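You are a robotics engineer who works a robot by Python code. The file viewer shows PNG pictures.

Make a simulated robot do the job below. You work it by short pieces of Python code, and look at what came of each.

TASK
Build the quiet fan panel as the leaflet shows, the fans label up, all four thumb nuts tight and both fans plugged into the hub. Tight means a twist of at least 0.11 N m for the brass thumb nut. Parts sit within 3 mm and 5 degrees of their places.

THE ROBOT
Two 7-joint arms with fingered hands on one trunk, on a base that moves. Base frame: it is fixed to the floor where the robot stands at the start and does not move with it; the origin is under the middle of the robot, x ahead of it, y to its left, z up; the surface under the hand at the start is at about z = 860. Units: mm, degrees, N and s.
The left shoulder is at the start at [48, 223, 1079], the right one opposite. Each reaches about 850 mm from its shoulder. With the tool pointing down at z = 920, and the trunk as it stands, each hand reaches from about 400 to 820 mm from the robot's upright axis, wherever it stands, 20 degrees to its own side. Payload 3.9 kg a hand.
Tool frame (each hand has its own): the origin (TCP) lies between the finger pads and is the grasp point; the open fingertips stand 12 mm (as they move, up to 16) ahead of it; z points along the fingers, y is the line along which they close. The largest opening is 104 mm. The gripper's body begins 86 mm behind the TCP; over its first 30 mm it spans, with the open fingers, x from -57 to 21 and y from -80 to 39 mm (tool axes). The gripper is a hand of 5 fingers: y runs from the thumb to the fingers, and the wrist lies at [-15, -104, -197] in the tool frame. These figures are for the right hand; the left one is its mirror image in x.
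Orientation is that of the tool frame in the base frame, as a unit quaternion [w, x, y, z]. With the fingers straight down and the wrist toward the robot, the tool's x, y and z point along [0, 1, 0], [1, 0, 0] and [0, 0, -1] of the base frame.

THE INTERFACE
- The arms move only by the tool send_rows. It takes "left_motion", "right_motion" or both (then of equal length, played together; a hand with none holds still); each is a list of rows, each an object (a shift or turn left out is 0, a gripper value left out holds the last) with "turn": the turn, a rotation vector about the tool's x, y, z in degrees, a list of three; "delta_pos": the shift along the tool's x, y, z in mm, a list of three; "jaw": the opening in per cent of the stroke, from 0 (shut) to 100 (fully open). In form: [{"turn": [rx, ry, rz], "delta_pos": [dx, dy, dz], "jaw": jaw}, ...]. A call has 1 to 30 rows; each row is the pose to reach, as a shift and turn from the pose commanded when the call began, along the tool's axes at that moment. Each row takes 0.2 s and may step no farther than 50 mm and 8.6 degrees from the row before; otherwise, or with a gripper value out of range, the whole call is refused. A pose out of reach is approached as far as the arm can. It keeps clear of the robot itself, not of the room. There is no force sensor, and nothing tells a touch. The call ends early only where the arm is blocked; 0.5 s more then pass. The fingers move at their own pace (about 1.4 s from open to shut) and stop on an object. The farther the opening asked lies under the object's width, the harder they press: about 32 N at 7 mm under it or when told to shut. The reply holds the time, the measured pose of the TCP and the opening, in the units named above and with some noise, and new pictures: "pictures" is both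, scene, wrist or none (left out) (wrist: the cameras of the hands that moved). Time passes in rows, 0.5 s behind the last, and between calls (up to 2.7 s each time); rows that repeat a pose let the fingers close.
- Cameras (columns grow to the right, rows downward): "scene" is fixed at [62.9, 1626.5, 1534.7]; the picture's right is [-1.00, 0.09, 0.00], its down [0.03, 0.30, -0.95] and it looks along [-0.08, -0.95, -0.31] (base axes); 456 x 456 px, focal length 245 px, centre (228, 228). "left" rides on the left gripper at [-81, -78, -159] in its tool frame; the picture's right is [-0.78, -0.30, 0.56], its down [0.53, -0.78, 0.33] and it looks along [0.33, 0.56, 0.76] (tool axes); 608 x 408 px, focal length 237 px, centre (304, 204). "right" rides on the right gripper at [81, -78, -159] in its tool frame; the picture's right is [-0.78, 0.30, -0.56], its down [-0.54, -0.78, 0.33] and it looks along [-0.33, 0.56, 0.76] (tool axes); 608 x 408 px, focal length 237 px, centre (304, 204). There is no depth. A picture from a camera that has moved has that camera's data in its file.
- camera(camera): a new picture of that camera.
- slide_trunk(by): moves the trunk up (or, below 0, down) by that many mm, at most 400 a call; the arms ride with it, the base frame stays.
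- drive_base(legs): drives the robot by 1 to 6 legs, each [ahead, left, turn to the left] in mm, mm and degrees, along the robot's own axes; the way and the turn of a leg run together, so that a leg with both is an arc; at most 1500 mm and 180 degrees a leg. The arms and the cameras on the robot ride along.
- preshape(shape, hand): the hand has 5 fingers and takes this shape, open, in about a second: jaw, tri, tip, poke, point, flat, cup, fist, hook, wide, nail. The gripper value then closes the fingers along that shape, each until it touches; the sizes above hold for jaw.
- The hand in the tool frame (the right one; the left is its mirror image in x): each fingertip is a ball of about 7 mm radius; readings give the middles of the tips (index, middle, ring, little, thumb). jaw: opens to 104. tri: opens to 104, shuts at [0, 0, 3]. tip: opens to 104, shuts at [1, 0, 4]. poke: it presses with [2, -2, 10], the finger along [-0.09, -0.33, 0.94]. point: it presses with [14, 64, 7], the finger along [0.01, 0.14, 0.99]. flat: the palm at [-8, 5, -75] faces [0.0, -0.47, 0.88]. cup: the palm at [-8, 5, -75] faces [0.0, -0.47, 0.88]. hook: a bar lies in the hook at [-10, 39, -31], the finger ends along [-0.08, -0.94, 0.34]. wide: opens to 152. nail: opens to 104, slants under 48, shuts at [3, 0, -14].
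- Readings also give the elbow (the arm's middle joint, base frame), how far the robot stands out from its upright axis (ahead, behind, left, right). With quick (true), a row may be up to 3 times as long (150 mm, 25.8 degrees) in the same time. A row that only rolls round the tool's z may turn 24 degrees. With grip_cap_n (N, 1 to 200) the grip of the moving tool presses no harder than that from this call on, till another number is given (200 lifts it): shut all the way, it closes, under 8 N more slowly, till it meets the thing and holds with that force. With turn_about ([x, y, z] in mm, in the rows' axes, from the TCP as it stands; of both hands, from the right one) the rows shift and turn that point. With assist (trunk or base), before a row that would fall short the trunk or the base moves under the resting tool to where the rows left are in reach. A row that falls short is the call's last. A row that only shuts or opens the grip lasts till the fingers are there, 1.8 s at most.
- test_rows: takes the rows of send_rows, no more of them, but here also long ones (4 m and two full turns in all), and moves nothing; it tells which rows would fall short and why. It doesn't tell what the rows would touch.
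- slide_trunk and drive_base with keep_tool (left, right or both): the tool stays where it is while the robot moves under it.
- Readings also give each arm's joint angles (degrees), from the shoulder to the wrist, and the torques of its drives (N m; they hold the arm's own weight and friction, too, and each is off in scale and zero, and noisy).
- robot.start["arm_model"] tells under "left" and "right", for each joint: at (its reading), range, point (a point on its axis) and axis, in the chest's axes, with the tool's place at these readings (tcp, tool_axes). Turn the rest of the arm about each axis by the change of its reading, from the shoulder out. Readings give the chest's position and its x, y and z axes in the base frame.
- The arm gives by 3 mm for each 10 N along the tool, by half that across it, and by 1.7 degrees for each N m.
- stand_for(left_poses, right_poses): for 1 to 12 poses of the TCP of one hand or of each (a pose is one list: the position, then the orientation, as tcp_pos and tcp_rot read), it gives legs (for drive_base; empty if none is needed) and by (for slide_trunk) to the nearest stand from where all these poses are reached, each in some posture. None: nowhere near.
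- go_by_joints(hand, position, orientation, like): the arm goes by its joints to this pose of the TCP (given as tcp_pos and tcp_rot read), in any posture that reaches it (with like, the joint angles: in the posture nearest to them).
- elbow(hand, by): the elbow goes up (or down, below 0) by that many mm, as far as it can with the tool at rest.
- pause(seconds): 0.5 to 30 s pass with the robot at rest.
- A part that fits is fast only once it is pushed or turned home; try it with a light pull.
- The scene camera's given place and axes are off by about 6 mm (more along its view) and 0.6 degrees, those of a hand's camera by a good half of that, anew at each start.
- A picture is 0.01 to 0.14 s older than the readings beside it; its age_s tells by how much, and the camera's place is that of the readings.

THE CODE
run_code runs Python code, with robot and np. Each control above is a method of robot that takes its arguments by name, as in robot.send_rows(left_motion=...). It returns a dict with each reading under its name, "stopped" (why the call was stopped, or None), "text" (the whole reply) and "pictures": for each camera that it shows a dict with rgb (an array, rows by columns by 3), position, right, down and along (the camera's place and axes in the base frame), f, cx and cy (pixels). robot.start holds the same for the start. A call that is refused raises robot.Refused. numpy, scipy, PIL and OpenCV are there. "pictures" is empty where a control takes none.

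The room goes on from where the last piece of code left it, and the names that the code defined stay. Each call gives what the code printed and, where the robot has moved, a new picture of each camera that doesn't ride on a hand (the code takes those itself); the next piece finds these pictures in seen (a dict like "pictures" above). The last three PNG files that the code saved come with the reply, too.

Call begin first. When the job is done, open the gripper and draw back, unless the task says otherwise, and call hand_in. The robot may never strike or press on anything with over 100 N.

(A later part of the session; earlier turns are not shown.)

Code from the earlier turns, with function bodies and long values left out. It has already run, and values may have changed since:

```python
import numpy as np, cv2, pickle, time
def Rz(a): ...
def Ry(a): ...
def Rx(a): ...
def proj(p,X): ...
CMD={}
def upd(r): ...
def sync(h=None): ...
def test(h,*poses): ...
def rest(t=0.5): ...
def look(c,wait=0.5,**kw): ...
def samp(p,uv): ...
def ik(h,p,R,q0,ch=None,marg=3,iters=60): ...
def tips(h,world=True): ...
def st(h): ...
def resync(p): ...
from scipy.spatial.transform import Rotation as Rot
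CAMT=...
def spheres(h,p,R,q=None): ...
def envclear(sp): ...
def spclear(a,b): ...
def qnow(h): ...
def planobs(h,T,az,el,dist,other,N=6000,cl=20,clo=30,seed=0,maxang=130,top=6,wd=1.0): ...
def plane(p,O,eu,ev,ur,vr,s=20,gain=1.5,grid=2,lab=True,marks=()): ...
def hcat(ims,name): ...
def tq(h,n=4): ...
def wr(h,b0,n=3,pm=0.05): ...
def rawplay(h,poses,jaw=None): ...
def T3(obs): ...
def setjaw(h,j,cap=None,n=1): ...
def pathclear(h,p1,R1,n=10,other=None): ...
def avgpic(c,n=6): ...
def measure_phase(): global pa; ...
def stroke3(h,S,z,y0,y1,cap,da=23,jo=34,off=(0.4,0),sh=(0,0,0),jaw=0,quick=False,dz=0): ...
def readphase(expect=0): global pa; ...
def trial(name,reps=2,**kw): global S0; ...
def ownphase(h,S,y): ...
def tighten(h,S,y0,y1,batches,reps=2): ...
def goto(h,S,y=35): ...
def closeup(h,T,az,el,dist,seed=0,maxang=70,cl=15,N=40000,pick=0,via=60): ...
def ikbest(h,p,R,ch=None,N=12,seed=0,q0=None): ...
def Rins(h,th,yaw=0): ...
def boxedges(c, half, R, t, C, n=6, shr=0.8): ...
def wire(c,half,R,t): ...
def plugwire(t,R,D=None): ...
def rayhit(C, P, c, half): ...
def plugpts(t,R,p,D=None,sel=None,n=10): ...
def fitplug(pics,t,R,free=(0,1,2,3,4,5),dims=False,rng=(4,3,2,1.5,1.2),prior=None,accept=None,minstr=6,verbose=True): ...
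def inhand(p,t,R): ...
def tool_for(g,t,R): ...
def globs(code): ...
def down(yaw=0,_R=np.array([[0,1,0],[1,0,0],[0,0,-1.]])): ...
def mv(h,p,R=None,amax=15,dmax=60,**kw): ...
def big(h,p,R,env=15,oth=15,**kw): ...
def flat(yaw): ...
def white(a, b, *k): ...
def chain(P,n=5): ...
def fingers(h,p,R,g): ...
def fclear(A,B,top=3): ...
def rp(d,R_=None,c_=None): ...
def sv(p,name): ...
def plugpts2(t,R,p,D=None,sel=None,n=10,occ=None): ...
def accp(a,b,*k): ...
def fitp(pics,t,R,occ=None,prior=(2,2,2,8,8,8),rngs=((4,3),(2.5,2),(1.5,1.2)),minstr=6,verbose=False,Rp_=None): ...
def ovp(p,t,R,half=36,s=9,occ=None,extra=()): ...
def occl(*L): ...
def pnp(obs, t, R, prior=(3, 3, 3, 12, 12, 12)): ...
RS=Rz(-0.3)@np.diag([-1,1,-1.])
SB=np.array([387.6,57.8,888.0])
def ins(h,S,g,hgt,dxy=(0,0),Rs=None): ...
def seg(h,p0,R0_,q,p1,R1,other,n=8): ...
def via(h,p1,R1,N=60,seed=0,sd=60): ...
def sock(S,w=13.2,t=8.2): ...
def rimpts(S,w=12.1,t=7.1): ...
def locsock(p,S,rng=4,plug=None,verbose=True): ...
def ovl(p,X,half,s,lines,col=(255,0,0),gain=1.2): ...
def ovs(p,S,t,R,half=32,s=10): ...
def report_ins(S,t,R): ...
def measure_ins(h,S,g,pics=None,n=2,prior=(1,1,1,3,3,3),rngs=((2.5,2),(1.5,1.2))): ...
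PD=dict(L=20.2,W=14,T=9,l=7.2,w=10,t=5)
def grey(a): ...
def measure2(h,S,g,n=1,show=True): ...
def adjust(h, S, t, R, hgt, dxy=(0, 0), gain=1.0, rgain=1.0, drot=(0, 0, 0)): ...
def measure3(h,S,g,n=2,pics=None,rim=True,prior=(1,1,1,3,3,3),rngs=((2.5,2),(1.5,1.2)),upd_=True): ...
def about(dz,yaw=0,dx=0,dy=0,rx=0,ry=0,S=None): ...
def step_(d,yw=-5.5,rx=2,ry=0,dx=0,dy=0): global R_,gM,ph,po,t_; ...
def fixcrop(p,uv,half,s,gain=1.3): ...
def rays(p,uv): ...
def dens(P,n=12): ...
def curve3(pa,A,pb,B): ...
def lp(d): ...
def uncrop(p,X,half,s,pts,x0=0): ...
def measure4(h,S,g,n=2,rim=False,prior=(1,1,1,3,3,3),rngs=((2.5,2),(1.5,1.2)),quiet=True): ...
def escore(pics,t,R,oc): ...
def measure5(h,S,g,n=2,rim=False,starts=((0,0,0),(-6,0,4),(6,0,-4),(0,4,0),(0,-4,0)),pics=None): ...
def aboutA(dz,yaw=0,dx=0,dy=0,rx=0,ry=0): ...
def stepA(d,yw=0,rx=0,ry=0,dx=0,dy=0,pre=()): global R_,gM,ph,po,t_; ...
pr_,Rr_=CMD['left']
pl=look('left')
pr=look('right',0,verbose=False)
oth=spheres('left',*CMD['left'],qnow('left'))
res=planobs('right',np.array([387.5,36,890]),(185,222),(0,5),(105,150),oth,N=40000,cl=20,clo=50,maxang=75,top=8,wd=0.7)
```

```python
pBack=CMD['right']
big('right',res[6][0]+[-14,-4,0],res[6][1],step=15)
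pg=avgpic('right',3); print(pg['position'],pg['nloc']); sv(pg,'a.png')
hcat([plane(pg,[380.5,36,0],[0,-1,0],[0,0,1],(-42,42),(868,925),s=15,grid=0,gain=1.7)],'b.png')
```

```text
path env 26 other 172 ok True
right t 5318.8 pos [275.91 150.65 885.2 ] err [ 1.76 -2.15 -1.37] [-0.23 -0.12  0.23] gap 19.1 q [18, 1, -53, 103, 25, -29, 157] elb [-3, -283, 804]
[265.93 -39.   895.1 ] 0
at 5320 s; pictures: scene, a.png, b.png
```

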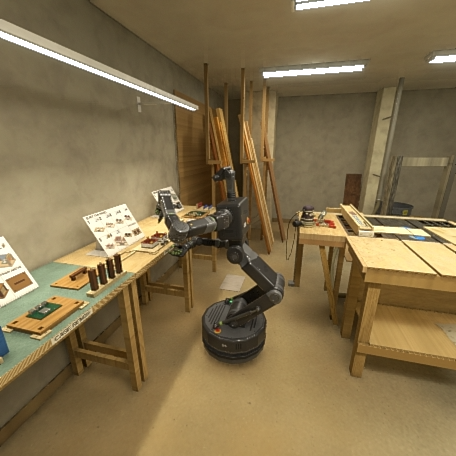

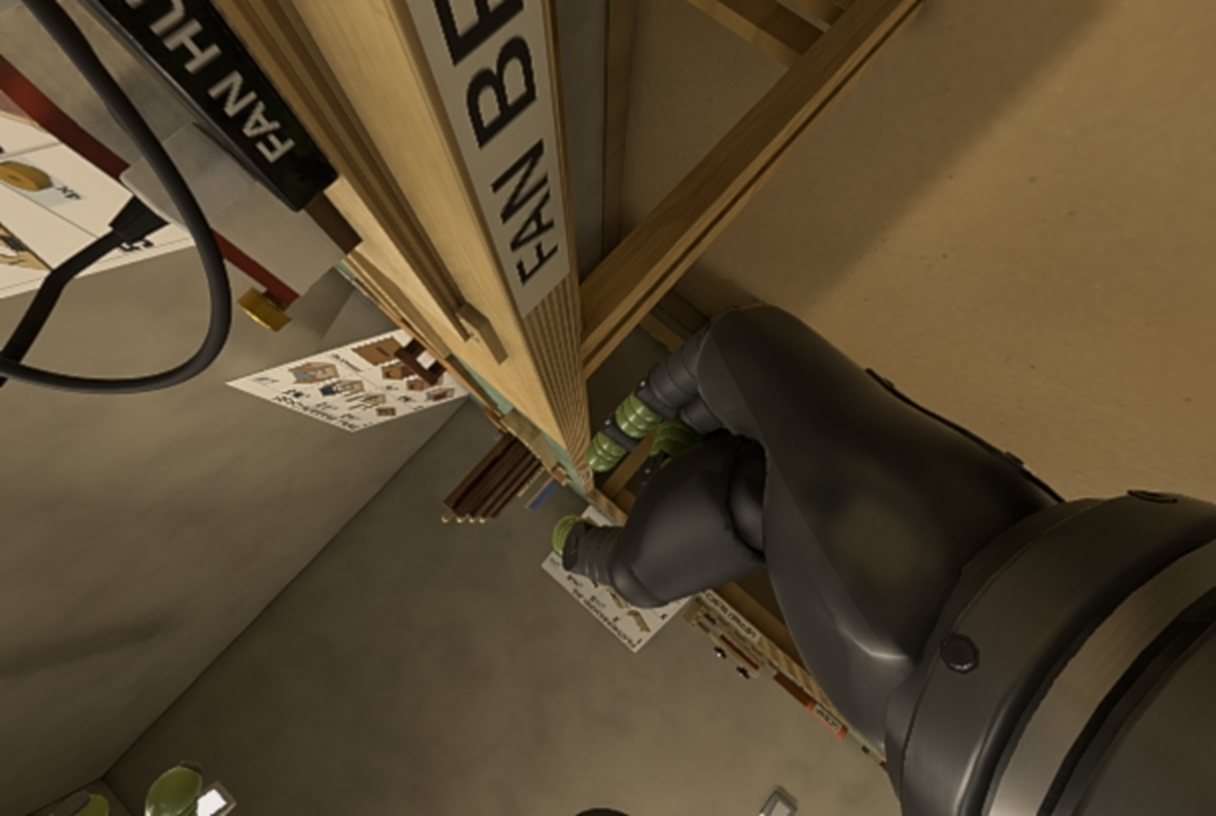

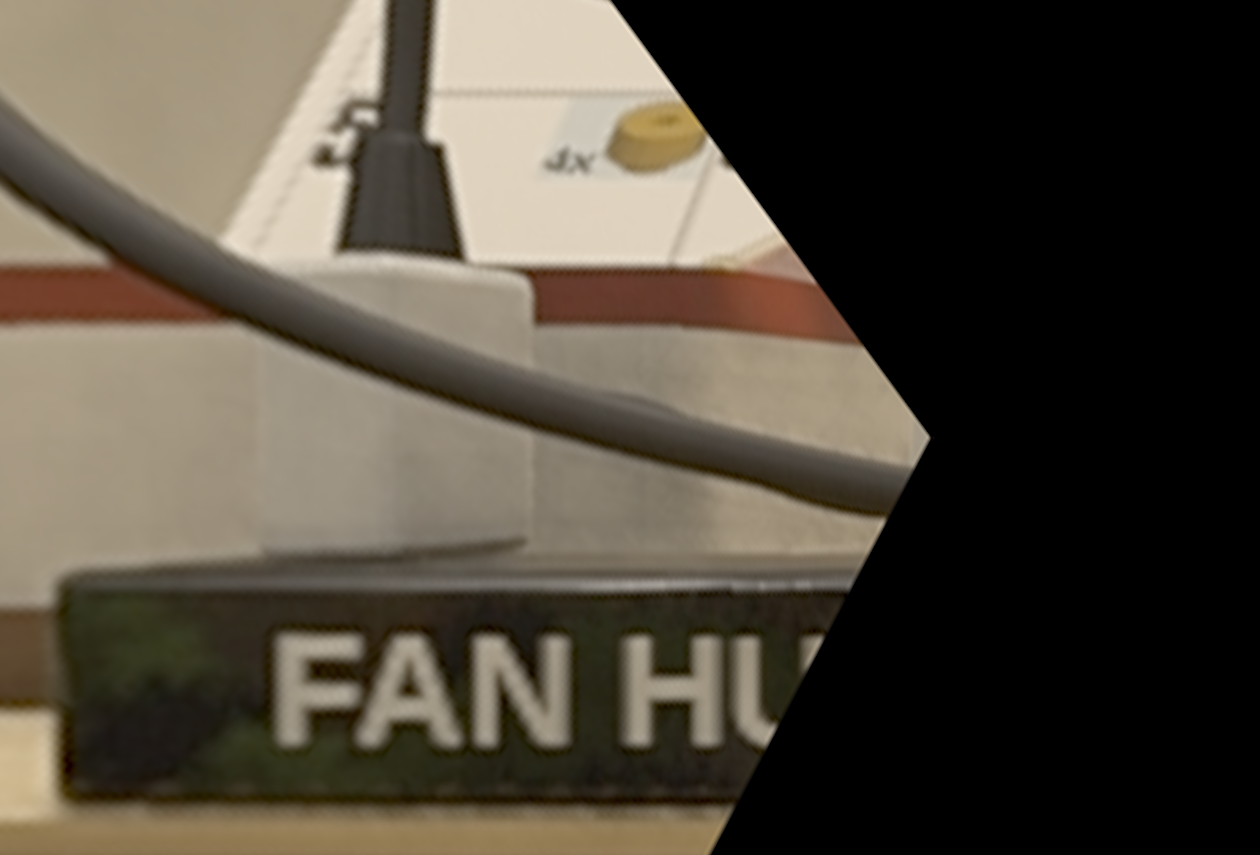

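```python
def campose(h,p,R):
    ct,Rc_=CAMT[h]; return p+R@ct, Rc_@R.T
def uvof(h,p,R,X):
    C,M=campose(h,p,R); Y=(np.array(X,float)-C)@M.T; return Y[...,:2]/Y[...,2:]*237.4+[304,204]
TG=np.array([[380,5,886],[380,5,912],[380,66,886],[380,66,912],[395,5,912]])
p0,Rq=CMD['right']; C0=campose('right',p0,Rq)[0]; g=np.random.default_rng(0); best=[]
oth=spheres('left',*CMD['left'],qnow('left'))
for k in range(4000):
    dR=Rot.from_rotvec(np.radians(g.normal(0,10,3)+[0,0,-10])).as_matrix(); C=np.array([g.uniform(215,280),g.uniform(-70,-10),892.5]); R_=dR@Rq; p_=C-R_@CAMT['right'][0]
    uv=uvof('right',p_,R_,TG)
    if uv.min()<8: continue
    if envclear(spheres('right',p_,R_))<22: continue
    sc=np.linalg.norm(uv[0]-uv[1])+np.linalg.norm(uv[2]-uv[3]); best.append((sc,p_,R_))
best.sort(key=lambda a:-a[0])
for sc,p_,R_ in best[:40]:
    q,ok=ik('right',p_,R_,qnow('right'),marg=6)
    if ok and envclear(spheres('right',p_,R_,q))>22: print(sc,p_,q); break
pV,RV=p_,R_; big('right',pV,RV,step=15)
pg0=avgpic('right',4); print(pg0['position'])
hcat([plane(pg0,[380.5,36,0],[0,-1,0],[0,0,1],(-42,42),(868,925),s=15,grid=0,gain=1.7)],'b.png')
```

```text
127.60822782484149 [289.75 138.17 900.83] [ 19.58   3.77 -53.7  100.75  28.25 -19.09 155.46]
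path env 26 other 156 ok True
right t 5321.2 pos [290.22 136.49 900.1 ] err [ 0.47 -1.68 -0.73] [-0.22  0.19 -0.2 ] gap 19.1 q [19, 3, -53, 101, 28, -20, 155] elb [6, -295, 806]
[275.33 -51.99 892.81]
at 5323 s; pictures: scene, b.png
```

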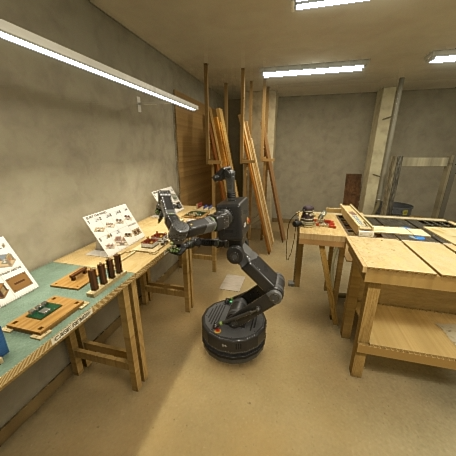

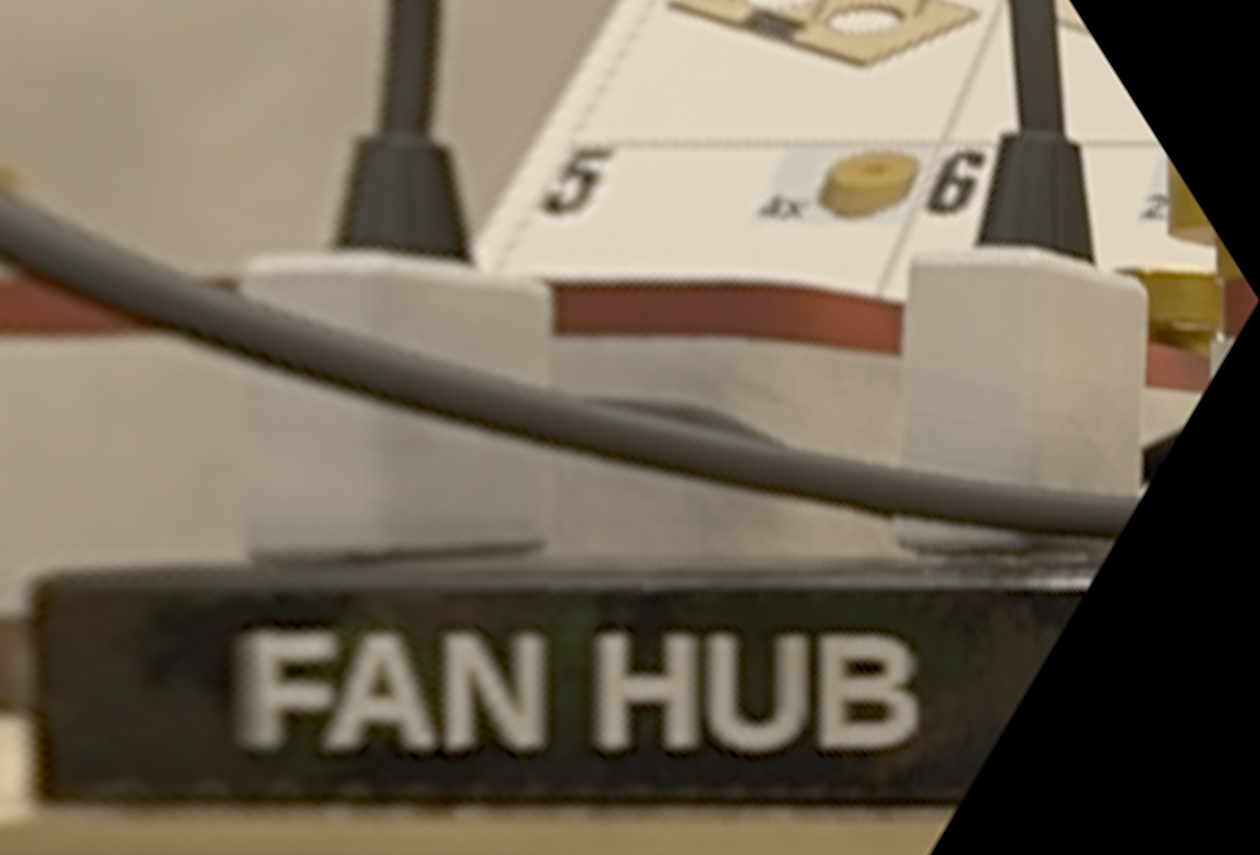

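```python
upd(robot.preshape(shape='poke',hand='left')); setjaw('left',0,cap=200,n=2) if 0 else None
print(tips('left',False))
RK=Ry(-18)@Rx(-30)@down(-90); bc=np.array(tips('left',False)[0]); print(RK@np.array([0.09,-0.33,0.94]))
cK=np.array([SB[0]-10.0,SB[1],909.2+6.3]); pK=cK-RK@bc
oth=spheres('right',*CMD['right'],qnow('right')); sp=spheres('left',pK,RK); print(spclear(sp,oth),envclear(sp[1:]))
print(test('left',(pK+[-10,40,110],RK),(pK+[-4,10,25],RK),(pK,RK)))
pathclear('left',pK+[-10,40,110],RK)
print((np.array(tips('left',False))@RK.T+pK).round(0))
```

```text
[[ -1.5   5.1   4.5]
 [  9.6  -2.8 -43.2]
 [ 25.4  -6.3 -51. ]
 [ 38.1  -8.9 -55.3]
 [-12.1   0.7 -38.2]]
[ 0.39 -0.18 -0.9 ]
48.584751653324346 6.345401825919538
every row is in reach
left fingertips at the last pose, as now bent (base frame): [[375.0, -74.0, 915.0], [385.0, -45.0, 954.0], [400.0, -42.0, 964.0], [412.0, -42.0, 971.0], [365.0, -44.0, 946.0]]
path env 90 other 113 ok True
[[378.  58. 916.]
 [377.  88. 954.]
 [390.  95. 964.]
 [401. 100. 970.]
 [357.  83. 945.]]
at 5325 s; pictures: scene
```

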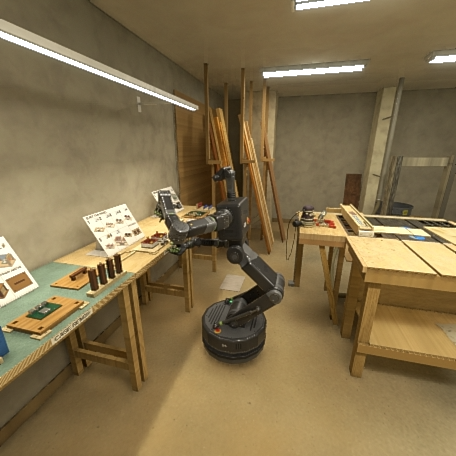

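```python
big('left',pK+[-10,70,110],RK)
p=look('left'); resync(p)
big('left',pK+[-3,45,14],RK,env=5,step=15)
p=look('left'); resync(p)
mv('left',pK+[-2,0,7],RK,step=6)
pl=avgpic('left',2); pr=avgpic('right',2); print(pl['nloc'],pl['pt']-CMD['left'][0])
def ball(p,c,r=7):
    v=c-p['position']; v/=np.linalg.norm(v); a=np.cross(v,[0,0,1.]); a/=np.linalg.norm(a); b=np.cross(v,a); t=np.linspace(0,2*np.pi,40); return [c+r*(np.cos(t)[:,None]*a+np.sin(t)[:,None]*b)]
cb=pl['pt']+pl['Rt']@bc; tHB=SB+[0,0,0.9+PD['L']/2]
hcat([ovl(pl,cb,40,8,ball(pl,cb)+plugwire(tHB,RS),gain=1.5),ovl(pr,cb+[0,0,-8],54,6,ball(pr,cb)+plugwire(tHB,RS),gain=1.6)],'b.png'); sv(pl,'a.png')
```

```text
path env 90 other 109 ok True
left t 5326.6 pos [ 368.55  135.31 1027.4 ] err [-0.06  0.84  0.16] [-0.1  -0.1  -0.05] gap 0.3 q [72, 62, -54, 93, 137, -66, -80] elb [76, 439, 1067]
pic 1859 loc 39 / 43 med 0.1 corr [-0.32 -0.46  0.33  0.08 -0.01  0.01]
path env 13 other 56 ok True
left t 5328.9 pos [375.06 110.12 931.2 ] err [-0.55  0.65 -0.04] [ 0.13 -0.13  0.13] gap 0.3 q [62, 59, -57, 93, 135, -59, -89] elb [77, 423, 1031]
pic 1860 loc 24 / 26 med 0.08 corr [-0.53  0.63  0.46  0.05  0.04  0.  ]
left t 5331.5 pos [377.65  66.15 922.7 ] err [ 1.04  1.69 -1.54] [ 0.15 -0.24  0.16] gap 0.3 q [62, 55, -58, 95, 130, -54, -85] elb [95, 411, 1022]
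28 [0.16 1.61 0.42]
at 5334 s; pictures: scene, b.png, a.png
```

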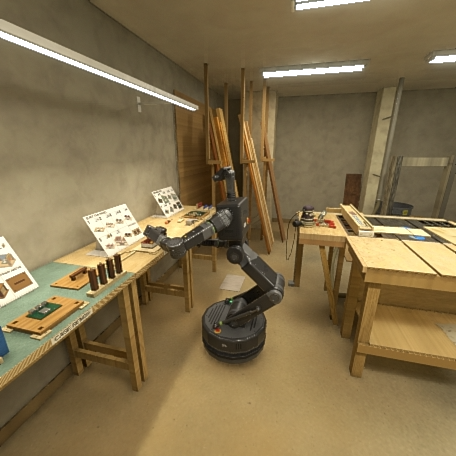

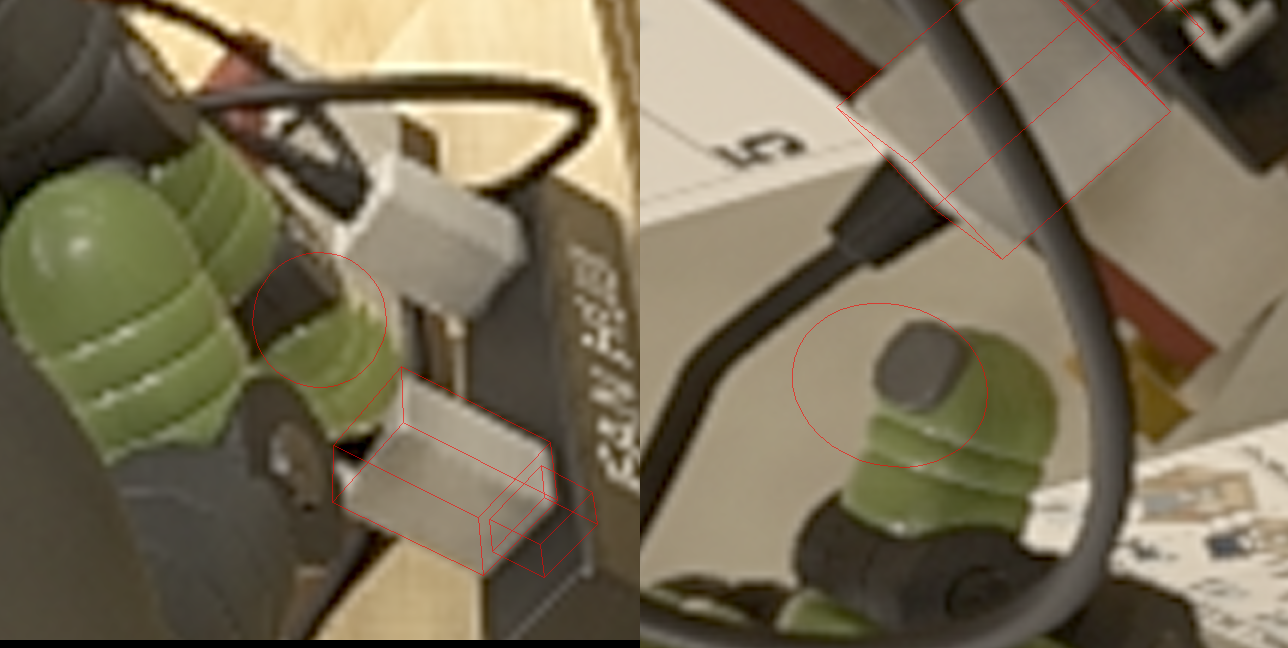

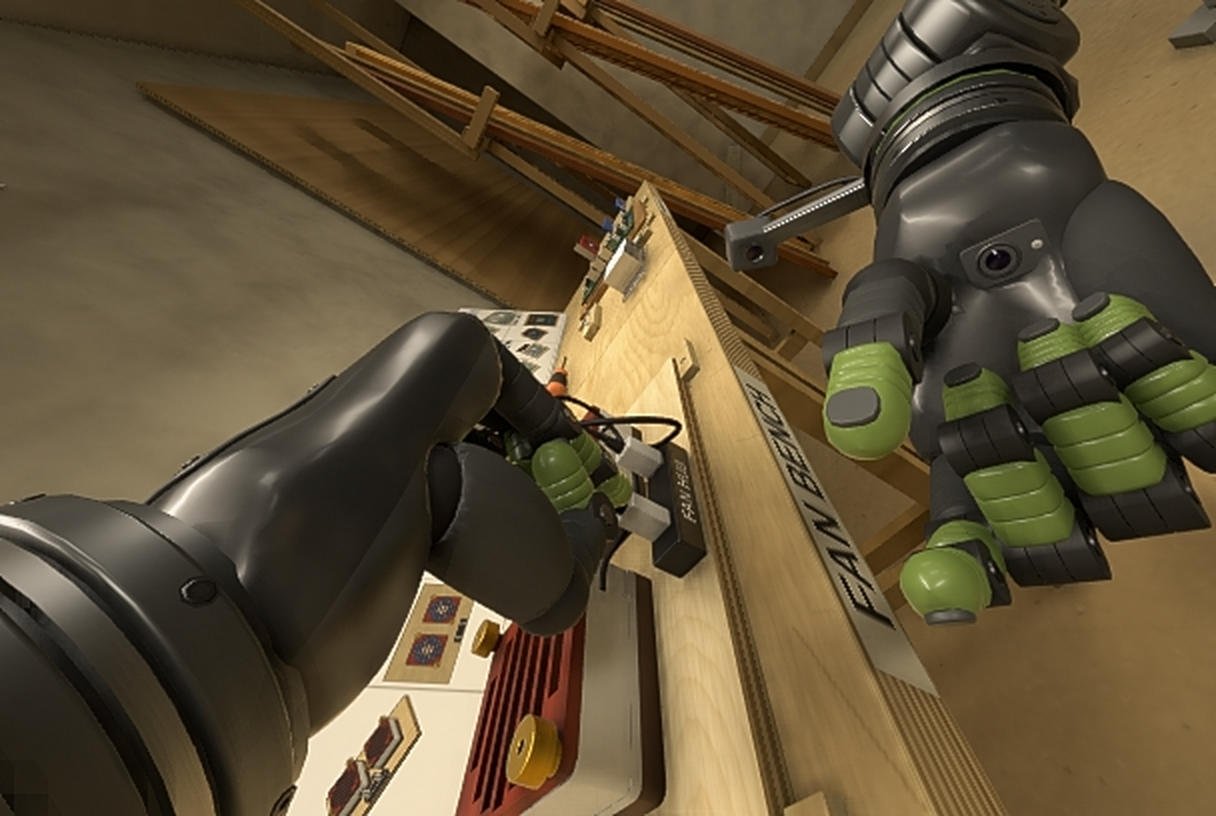

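```python
print(tips('left',False))
u1=uncrop(pl,cb,40,8,[(343,380)])[0]; u2=uncrop(pr,cb+[0,0,-8],54,6,[(975,405)],640)[0]
cb2=T3([(pl,*u1),(pr,*u2)]); bc=pl['Rt'].T@(cb2-pl['pt']); print(cb2,bc)
bc=0.5*(bc+np.array(tips('left',False)[0])); pK=cK+[0,0.2,0.6]-RK@bc
resync(pl); mv('left',pK+[-1.5,0,3],RK,step=3)
pl=avgpic('left',2); pr=avgpic('right',2); cb=pl['pt']+pl['Rt']@bc; print(cb)
hcat([ovl(pl,cb,40,8,ball(pl,cb)+plugwire(tHB,RS),gain=1.5),ovl(pr,cb+[0,0,-8],54,6,ball(pr,cb)+plugwire(tHB,RS),gain=1.6)],'b.png')
```

```text
[[ -2.   -1.2   2.8]
 [  8.8  -3.6 -46.7]
 [ 25.4  -6.4 -54.7]
 [ 38.1  -7.6 -62. ]
 [ -6.4  -3.1 -40.8]]
[375.59  67.08 920.51] [-2.41 -2.65  2.61]
left t 5334.5 pos [376.84  57.56 921.5 ] err [-0.33 -0.13 -1.42] [-0.14  0.31 -0.29] gap 0.3 q [63, 54, -60, 94, 130, -53, -85] elb [97, 404, 1024]
[375.42  57.72 917.94]
at 5336 s; pictures: scene, b.png
```

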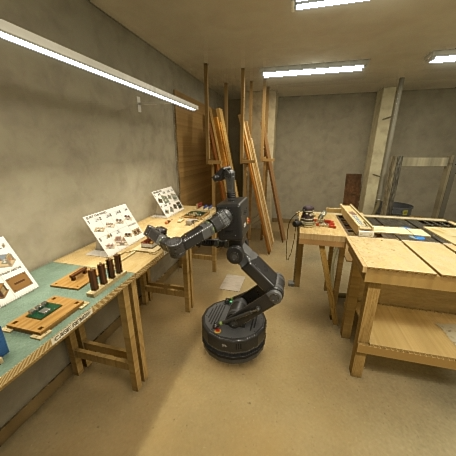

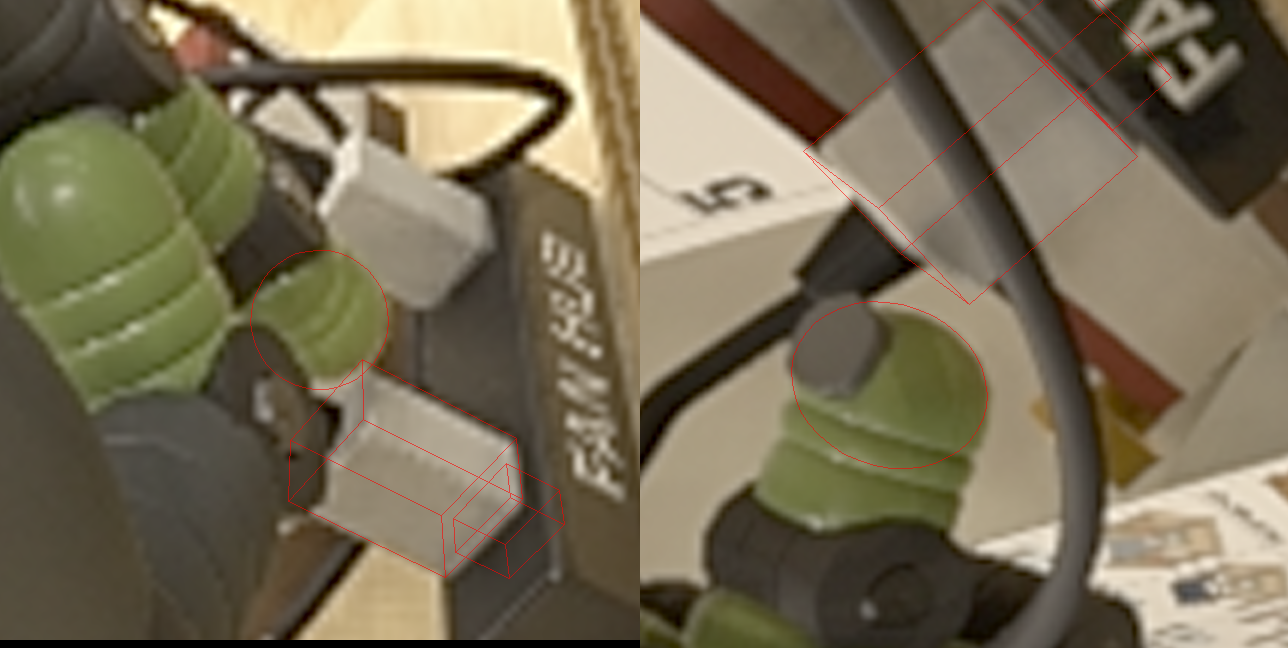

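```python
def zshift(p0,p1,y0,y1,z0,z1,x=380.5):
    # vertical shift (mm) of a patch on the plane x, between two pictures with the camera pose of p0
    ys=np.arange(y0,y1,0.25); zs=np.arange(z0,z1,0.1); Y,Z=np.meshgrid(ys,zs)
    f=lambda p,dz,dy: samp(p,proj(p0,np.stack([np.full_like(Y,x),Y+dy,Z+dz],-1).reshape(-1,3)).reshape(Y.shape+(2,))).mean(-1)
    A=f(p0,0,0); gA=np.diff(A,axis=0).ravel()
    best=None
    for dy in np.arange(-1.5,1.6,0.25):
        for dz in np.arange(-1.5,1.5,0.05):
            gB=np.diff(f(p1,dz,dy),axis=0).ravel(); c_=gA@gB/np.linalg.norm(gA)/np.linalg.norm(gB)
            if best is None or c_>best[0]: best=(c_,dz,dy)
    return np.round(best,2)
pK0=pr
b0=tq('left',3).mean(0)
pZ=CMD['left'][0]+[2.6,0.3,-1.0]; RZ=CMD['left'][1].copy(); dirn=np.array([0.3,0,-0.954])
rawplay('left',[(pZ,RZ)]*2)
for d in (2,4,6.5,9,11.5,14):
    rawplay('left',[(pZ+dirn*(d-1),RZ),(pZ+dirn*d,RZ)]); F=wr('left',b0,2)
    pl=look('left',0,verbose=False); cb=pl['pt']+pl['Rt']@np.array(tips('left',False)[0]); print(d,F[:3].round(1),'ball',cb.round(1),tips('left',False)[0])
    if F[2]<-24 or cb[2]<911.5 or abs(cb[1]-58)>3.5: break
pK1=avgpic('right',2)
hcat([plane(q_,[380.5,36,0],[0,-1,0],[0,0,1],(-42,0),(872,925),s=15,grid=0,gain=1.7) for q_ in (pK0,dict(pK0,rgb=pK1['rgb']))],'b.png')
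```

```text
2 [0.4 0.5 0.5] ball [378.4  56.7 915.9] [-2.  -1.2  2.8]
4 [ 0.7  0.1 -0.6] ball [380.4  55.3 914.2] [-1.2 -0.1  3.9]
6.5 [ 1.9  0.5 -2.4] ball [379.1  55.5 913.7] [-2.1  0.5  3.4]
9 [ 2.5 -0.  -6.1] ball [379.1  56.2 913.4] [-2.2  0.6  3. ]
11.5 [ 4.3  0.4 -8.8] ball [379.8  55.6 912.3] [-2.  -0.5  3.3]
14 [  6.3   0.5 -11.4] ball [377.8  54.3 912.7] [-3.1  1.6  2.5]
at 5350 s; pictures: scene, b.png
```

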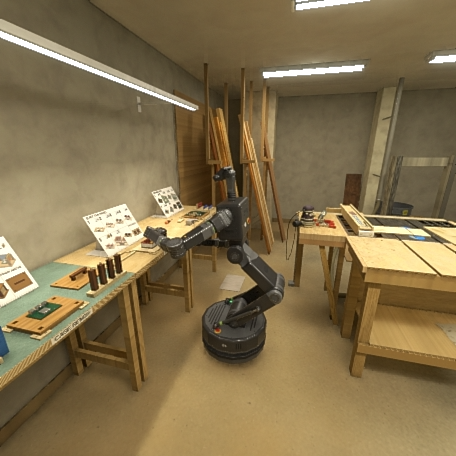

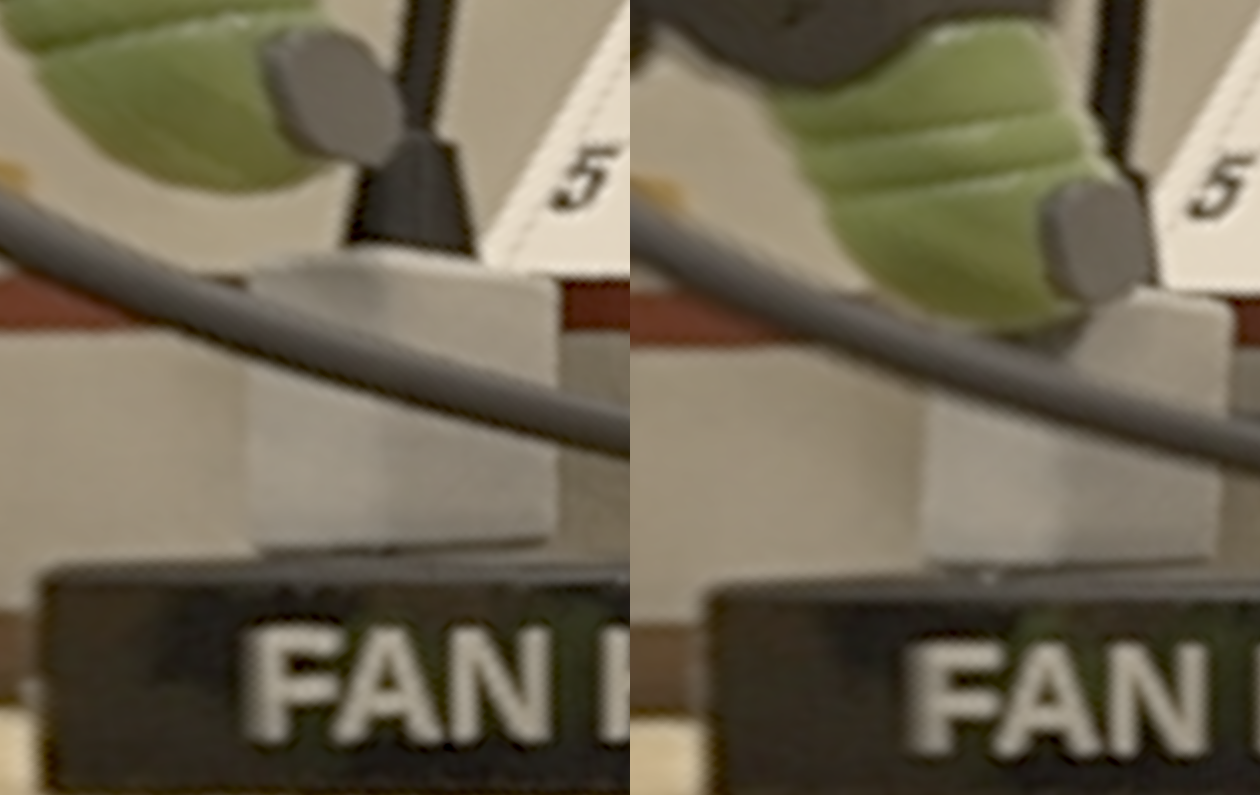

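```python
rawplay('left',[(pZ+dirn*d,RZ) for d in (11,8,5,2.5,1)])
pZ=pZ+[0,2.6,0]; rawplay('left',[(pZ+dirn*1,RZ),(pZ+dirn*3,RZ),(pZ+dirn*4.5,RZ)])
pZ2=pZ+dirn*4.5; dir2=np.array([0.14,0.10,-0.985])
for d in (3,7,10,13,16,19):
    rawplay('left',[(pZ2+dir2*(d-1.5),RZ),(pZ2+dir2*d,RZ)]); F=wr('left',b0,2)
    pl=look('left',0,verbose=False); cb=pl['pt']+pl['Rt']@np.array(tips('left',False)[0]); print(d,F[:3].round(1),'ball',cb.round(1),tips('left',False)[0])
    if F[2]<-23 or cb[2]<910.5 or abs(cb[1]-58)>3.2 or cb[0]<376: break
pK1=avgpic('right',2)
hcat([plane(q_,[380.5,36,0],[0,-1,0],[0,0,1],(-42,0),(872,925),s=15,grid=0,gain=1.7) for q_ in (pK0,dict(pK0,rgb=pK1['rgb']))],'b.png')
```

```text
3 [ 2.7  0.5 -5.9] ball [379.   56.6 913.9] [-1.9  1.6  3.1]
7 [ 4.2  1.6 -9.2] ball [378.5  57.9 912.1] [-3.   0.   3.3]
10 [  6.1   2.2 -12.2] ball [379.6  56.7 912.4] [-2.   1.3  3.2]
13 [ 1.8 -3.  -0.7] ball [381.5  66.  900.3] [-2.8 -4.1  1.6]
at 5361 s; pictures: scene, b.png
```

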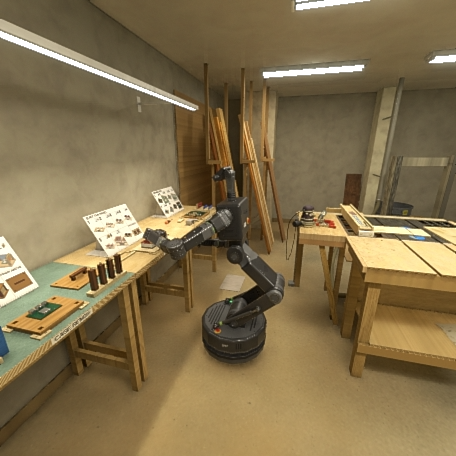

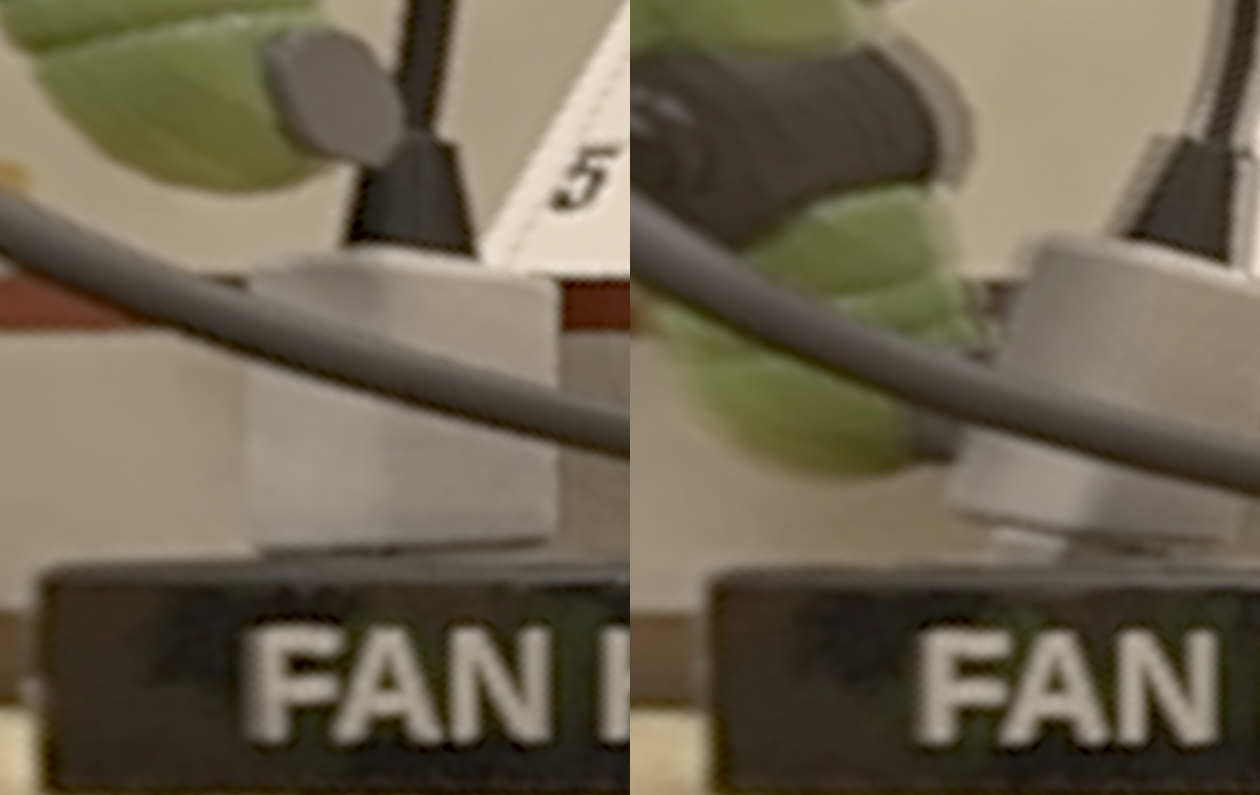

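```python
import inspect,time
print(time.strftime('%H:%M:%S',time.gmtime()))
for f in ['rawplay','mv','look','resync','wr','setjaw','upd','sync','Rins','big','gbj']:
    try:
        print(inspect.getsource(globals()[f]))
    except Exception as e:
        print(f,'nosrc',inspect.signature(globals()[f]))
print(CMD)
st()
```

```text
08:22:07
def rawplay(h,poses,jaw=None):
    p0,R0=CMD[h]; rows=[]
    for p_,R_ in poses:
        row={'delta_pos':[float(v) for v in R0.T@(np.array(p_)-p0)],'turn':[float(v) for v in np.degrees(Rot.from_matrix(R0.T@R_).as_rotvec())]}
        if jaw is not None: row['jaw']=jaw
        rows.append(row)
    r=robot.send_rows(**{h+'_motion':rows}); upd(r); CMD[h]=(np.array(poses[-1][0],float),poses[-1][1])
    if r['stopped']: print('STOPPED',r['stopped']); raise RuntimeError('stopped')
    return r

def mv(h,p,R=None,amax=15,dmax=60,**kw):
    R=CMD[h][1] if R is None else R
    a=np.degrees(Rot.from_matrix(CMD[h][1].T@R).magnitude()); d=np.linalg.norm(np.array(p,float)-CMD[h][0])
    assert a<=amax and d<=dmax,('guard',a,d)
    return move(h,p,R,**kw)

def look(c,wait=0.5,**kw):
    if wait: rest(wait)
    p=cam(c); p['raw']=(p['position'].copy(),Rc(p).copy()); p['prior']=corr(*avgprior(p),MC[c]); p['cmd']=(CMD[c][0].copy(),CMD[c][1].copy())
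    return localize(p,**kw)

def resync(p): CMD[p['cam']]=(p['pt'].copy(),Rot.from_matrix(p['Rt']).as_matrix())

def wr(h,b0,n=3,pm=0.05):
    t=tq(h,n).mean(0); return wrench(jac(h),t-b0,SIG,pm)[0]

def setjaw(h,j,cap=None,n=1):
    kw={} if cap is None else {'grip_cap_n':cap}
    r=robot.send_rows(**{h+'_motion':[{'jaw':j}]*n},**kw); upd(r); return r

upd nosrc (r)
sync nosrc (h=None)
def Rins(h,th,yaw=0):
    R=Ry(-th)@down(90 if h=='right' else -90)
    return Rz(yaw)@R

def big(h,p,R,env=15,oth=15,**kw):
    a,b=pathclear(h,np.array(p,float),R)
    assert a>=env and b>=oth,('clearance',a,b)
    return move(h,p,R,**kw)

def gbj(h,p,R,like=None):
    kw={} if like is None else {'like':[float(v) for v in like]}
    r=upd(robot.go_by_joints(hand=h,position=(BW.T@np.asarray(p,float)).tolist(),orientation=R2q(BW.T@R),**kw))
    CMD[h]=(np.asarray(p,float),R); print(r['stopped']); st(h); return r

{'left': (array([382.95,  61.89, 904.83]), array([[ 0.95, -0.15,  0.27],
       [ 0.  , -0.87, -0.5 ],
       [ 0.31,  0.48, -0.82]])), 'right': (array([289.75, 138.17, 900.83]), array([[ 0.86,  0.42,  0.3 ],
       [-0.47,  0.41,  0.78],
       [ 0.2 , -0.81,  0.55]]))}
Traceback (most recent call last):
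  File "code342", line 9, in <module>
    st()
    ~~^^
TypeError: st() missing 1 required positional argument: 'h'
at 5361 s; pictures: none, as the robot has not moved
```

```python
st('left'); st('right')
p=look('right')
print(p['position'])
im=plane(p,[387.5,36,0],[0,-1,0],[0,0,1],(-50,42),(868,945),s=10,grid=0,gain=1.7)
sv(im,'a.png'); sv(p,'b.png')
print(wr('left',b0))
print(tips('left',True))
```

```text
left t 5361.4 pos [382.46  64.92 904.7 ] err [-0.49  3.04 -0.13] [0.07 0.3  0.  ] gap 0.3 q [61, 53, -59, 92, 130, -54, -87] elb [98, 402, 1012]
right t 5361.4 pos [291.29 136.77 900.9 ] err [ 1.54 -1.4   0.07] [-0.14 -0.03 -0.11] gap 19.1 q [19, 3, -53, 101, 28, -20, 155] elb [3, -294, 809]
pic 1883 not located 5
[275.35 -52.86 893.28]
Traceback (most recent call last):
  File "code343", line 5, in <module>
    sv(im,'a.png'); sv(p,'b.png')
    ~~^^^^^^^^^^^^
  File "code255", line 12, in sv
    def sv(p,name): save(dict(p,rgb=np.clip(p['rgb'],0,255).astype(np.uint8)),name)
                                            ~^^^^^^^
TypeError: 'Image' object is not subscriptable
at 5362 s; pictures: scene
```

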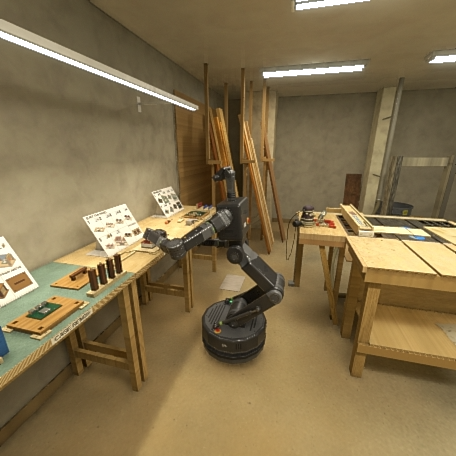

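```python
im.save('a.png'); sv(p,'b.png')
print(wr('left',b0))
print(tips('left',True))
```

```text
[ 1.93 -4.12 -1.14  0.01 -0.01 -0.01]
[[381.32  65.91 898.91]
 [379.4   90.96 943.36]
 [393.68  97.16 952.89]
 [404.04 101.86 962.2 ]
 [366.34  88.36 933.  ]]
at 5363 s; pictures: scene, a.png, b.png
```

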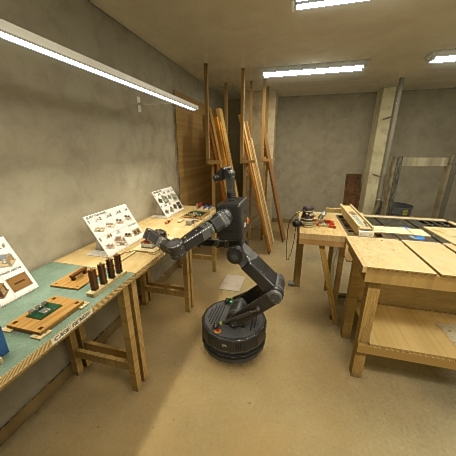

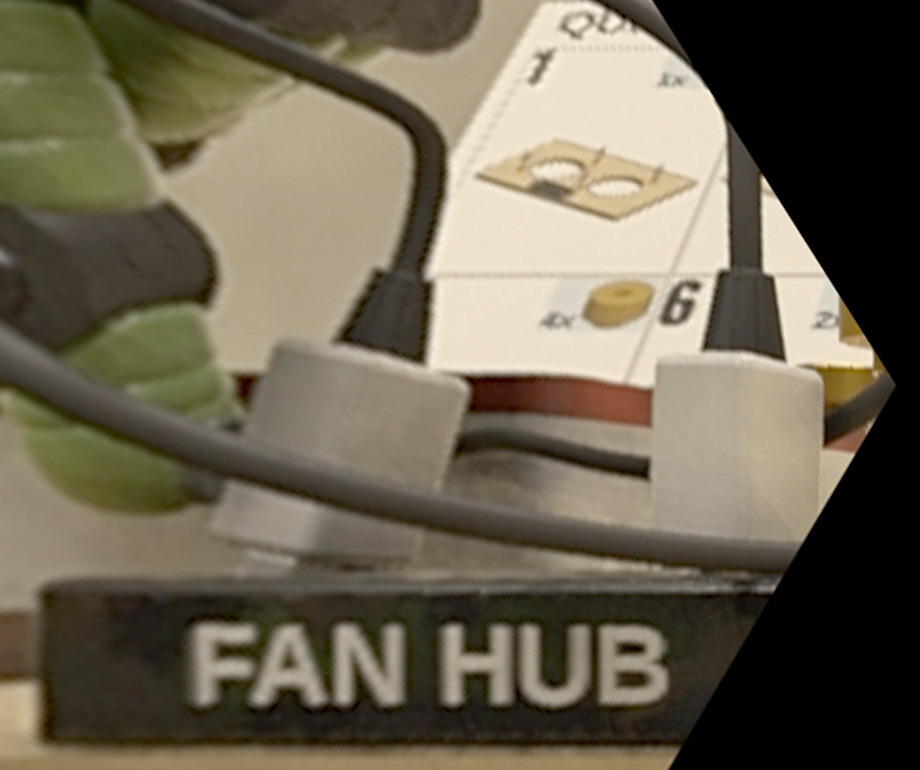

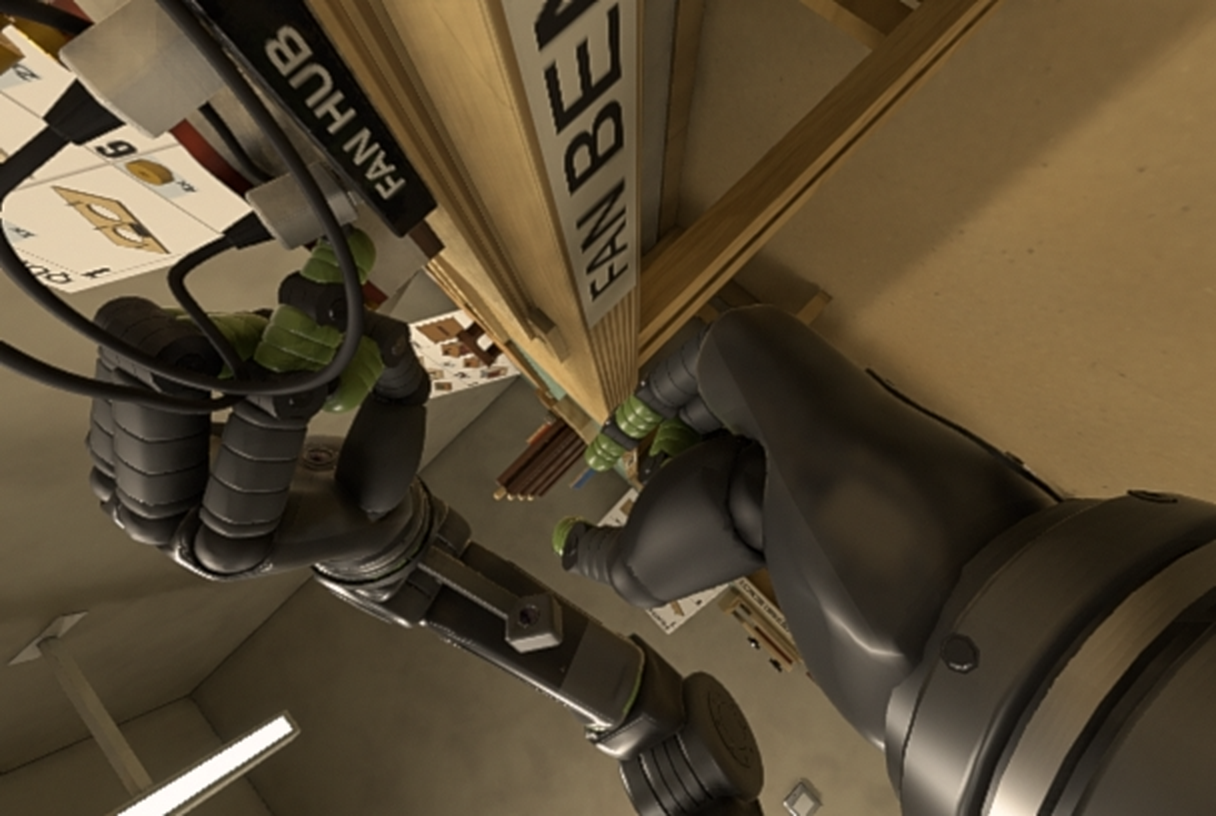

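```python
p0_,R_=CMD['left']
poses=[(p0_+np.array([-0.25*k,0.7*k,0.1*k]),R_) for k in range(1,16)]
rawplay('left',poses)
rest(0.5)
print(wr('left',b0)); st('left')
p=look('right')
im=plane(p,[387.5,36,0],[0,-1,0],[0,0,1],(-50,42),(868,945),s=10,grid=0,gain=1.7)
im.save('a.png')
```

```text
[-0.33  0.74  0.38 -0.01  0.01 -0.05]
left t 5368.8 pos [379.68  71.68 902.6 ] err [ 0.49 -0.7  -3.73] [-0.14  0.27 -0.02] gap 0.3 q [60, 54, -58, 92, 131, -55, -88] elb [96, 409, 1012]
pic 1884 not located 5
at 5369 s; pictures: scene, a.png
```

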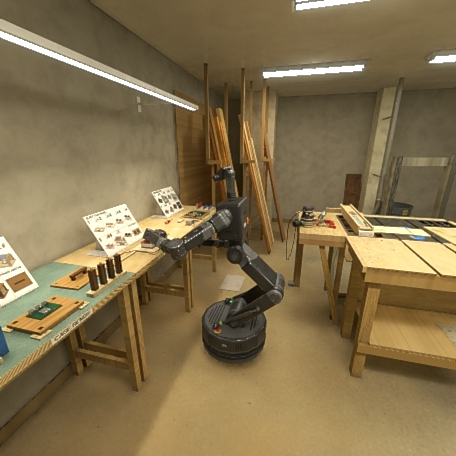

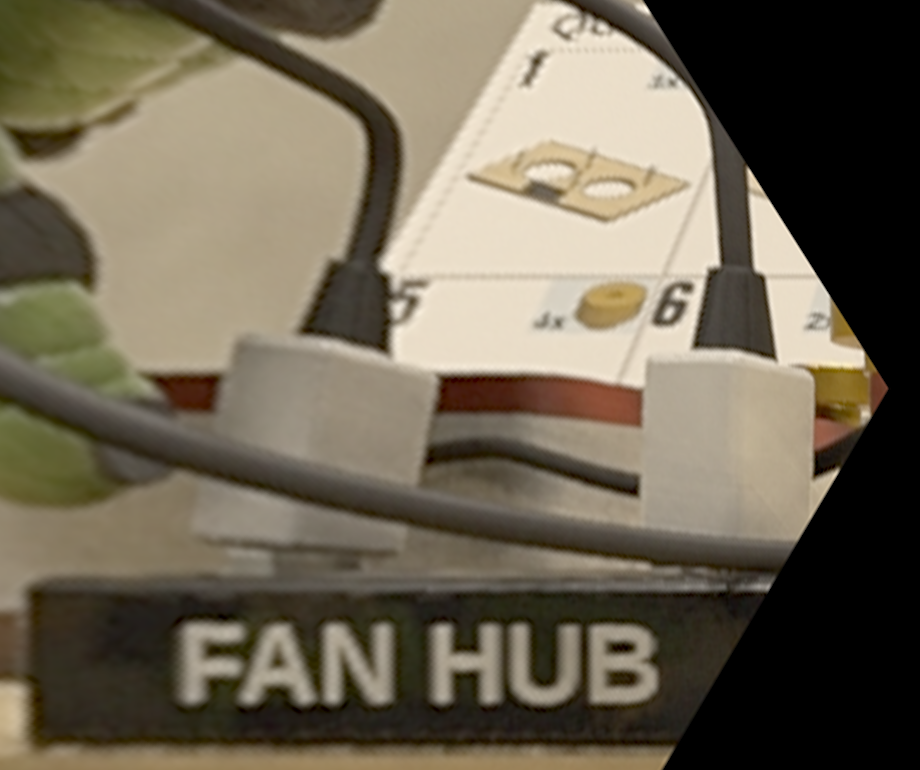

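```python
sync('left')
p0_,R_=CMD['left']; print(p0_)
poses=[(p0_-R_[:,2]*3*k,R_) for k in range(1,13)]
rawplay('left',poses)
rest(0.5)
print(wr('left',b0)); st('left')
p=look('right'); sv(p,'b.png')
pl=look('left'); sv(pl,'c.png')
im=plane(p,[387.5,36,0],[0,-1,0],[0,0,1],(-50,42),(868,945),s=10,grid=0,gain=1.7)
im.save('a.png')
```

```text
[379.68  71.68 902.6 ]
[-0.28  0.9   0.19 -0.03 -0.01 -0.03]
left t 5374.1 pos [371.23  90.53 933.1 ] err [1.04 0.75 0.86] [0. 0. 0.] gap 0.3 q [62, 58, -57, 95, 133, -57, -87] elb [78, 422, 1031]
pic 1885 not located 5
pic 1886 loc 25 / 26 med 0.09 corr [ 0.03 -0.85 -0.12  0.1   0.03  0.05]
at 5375 s; pictures: scene, b.png, c.png, a.png
```

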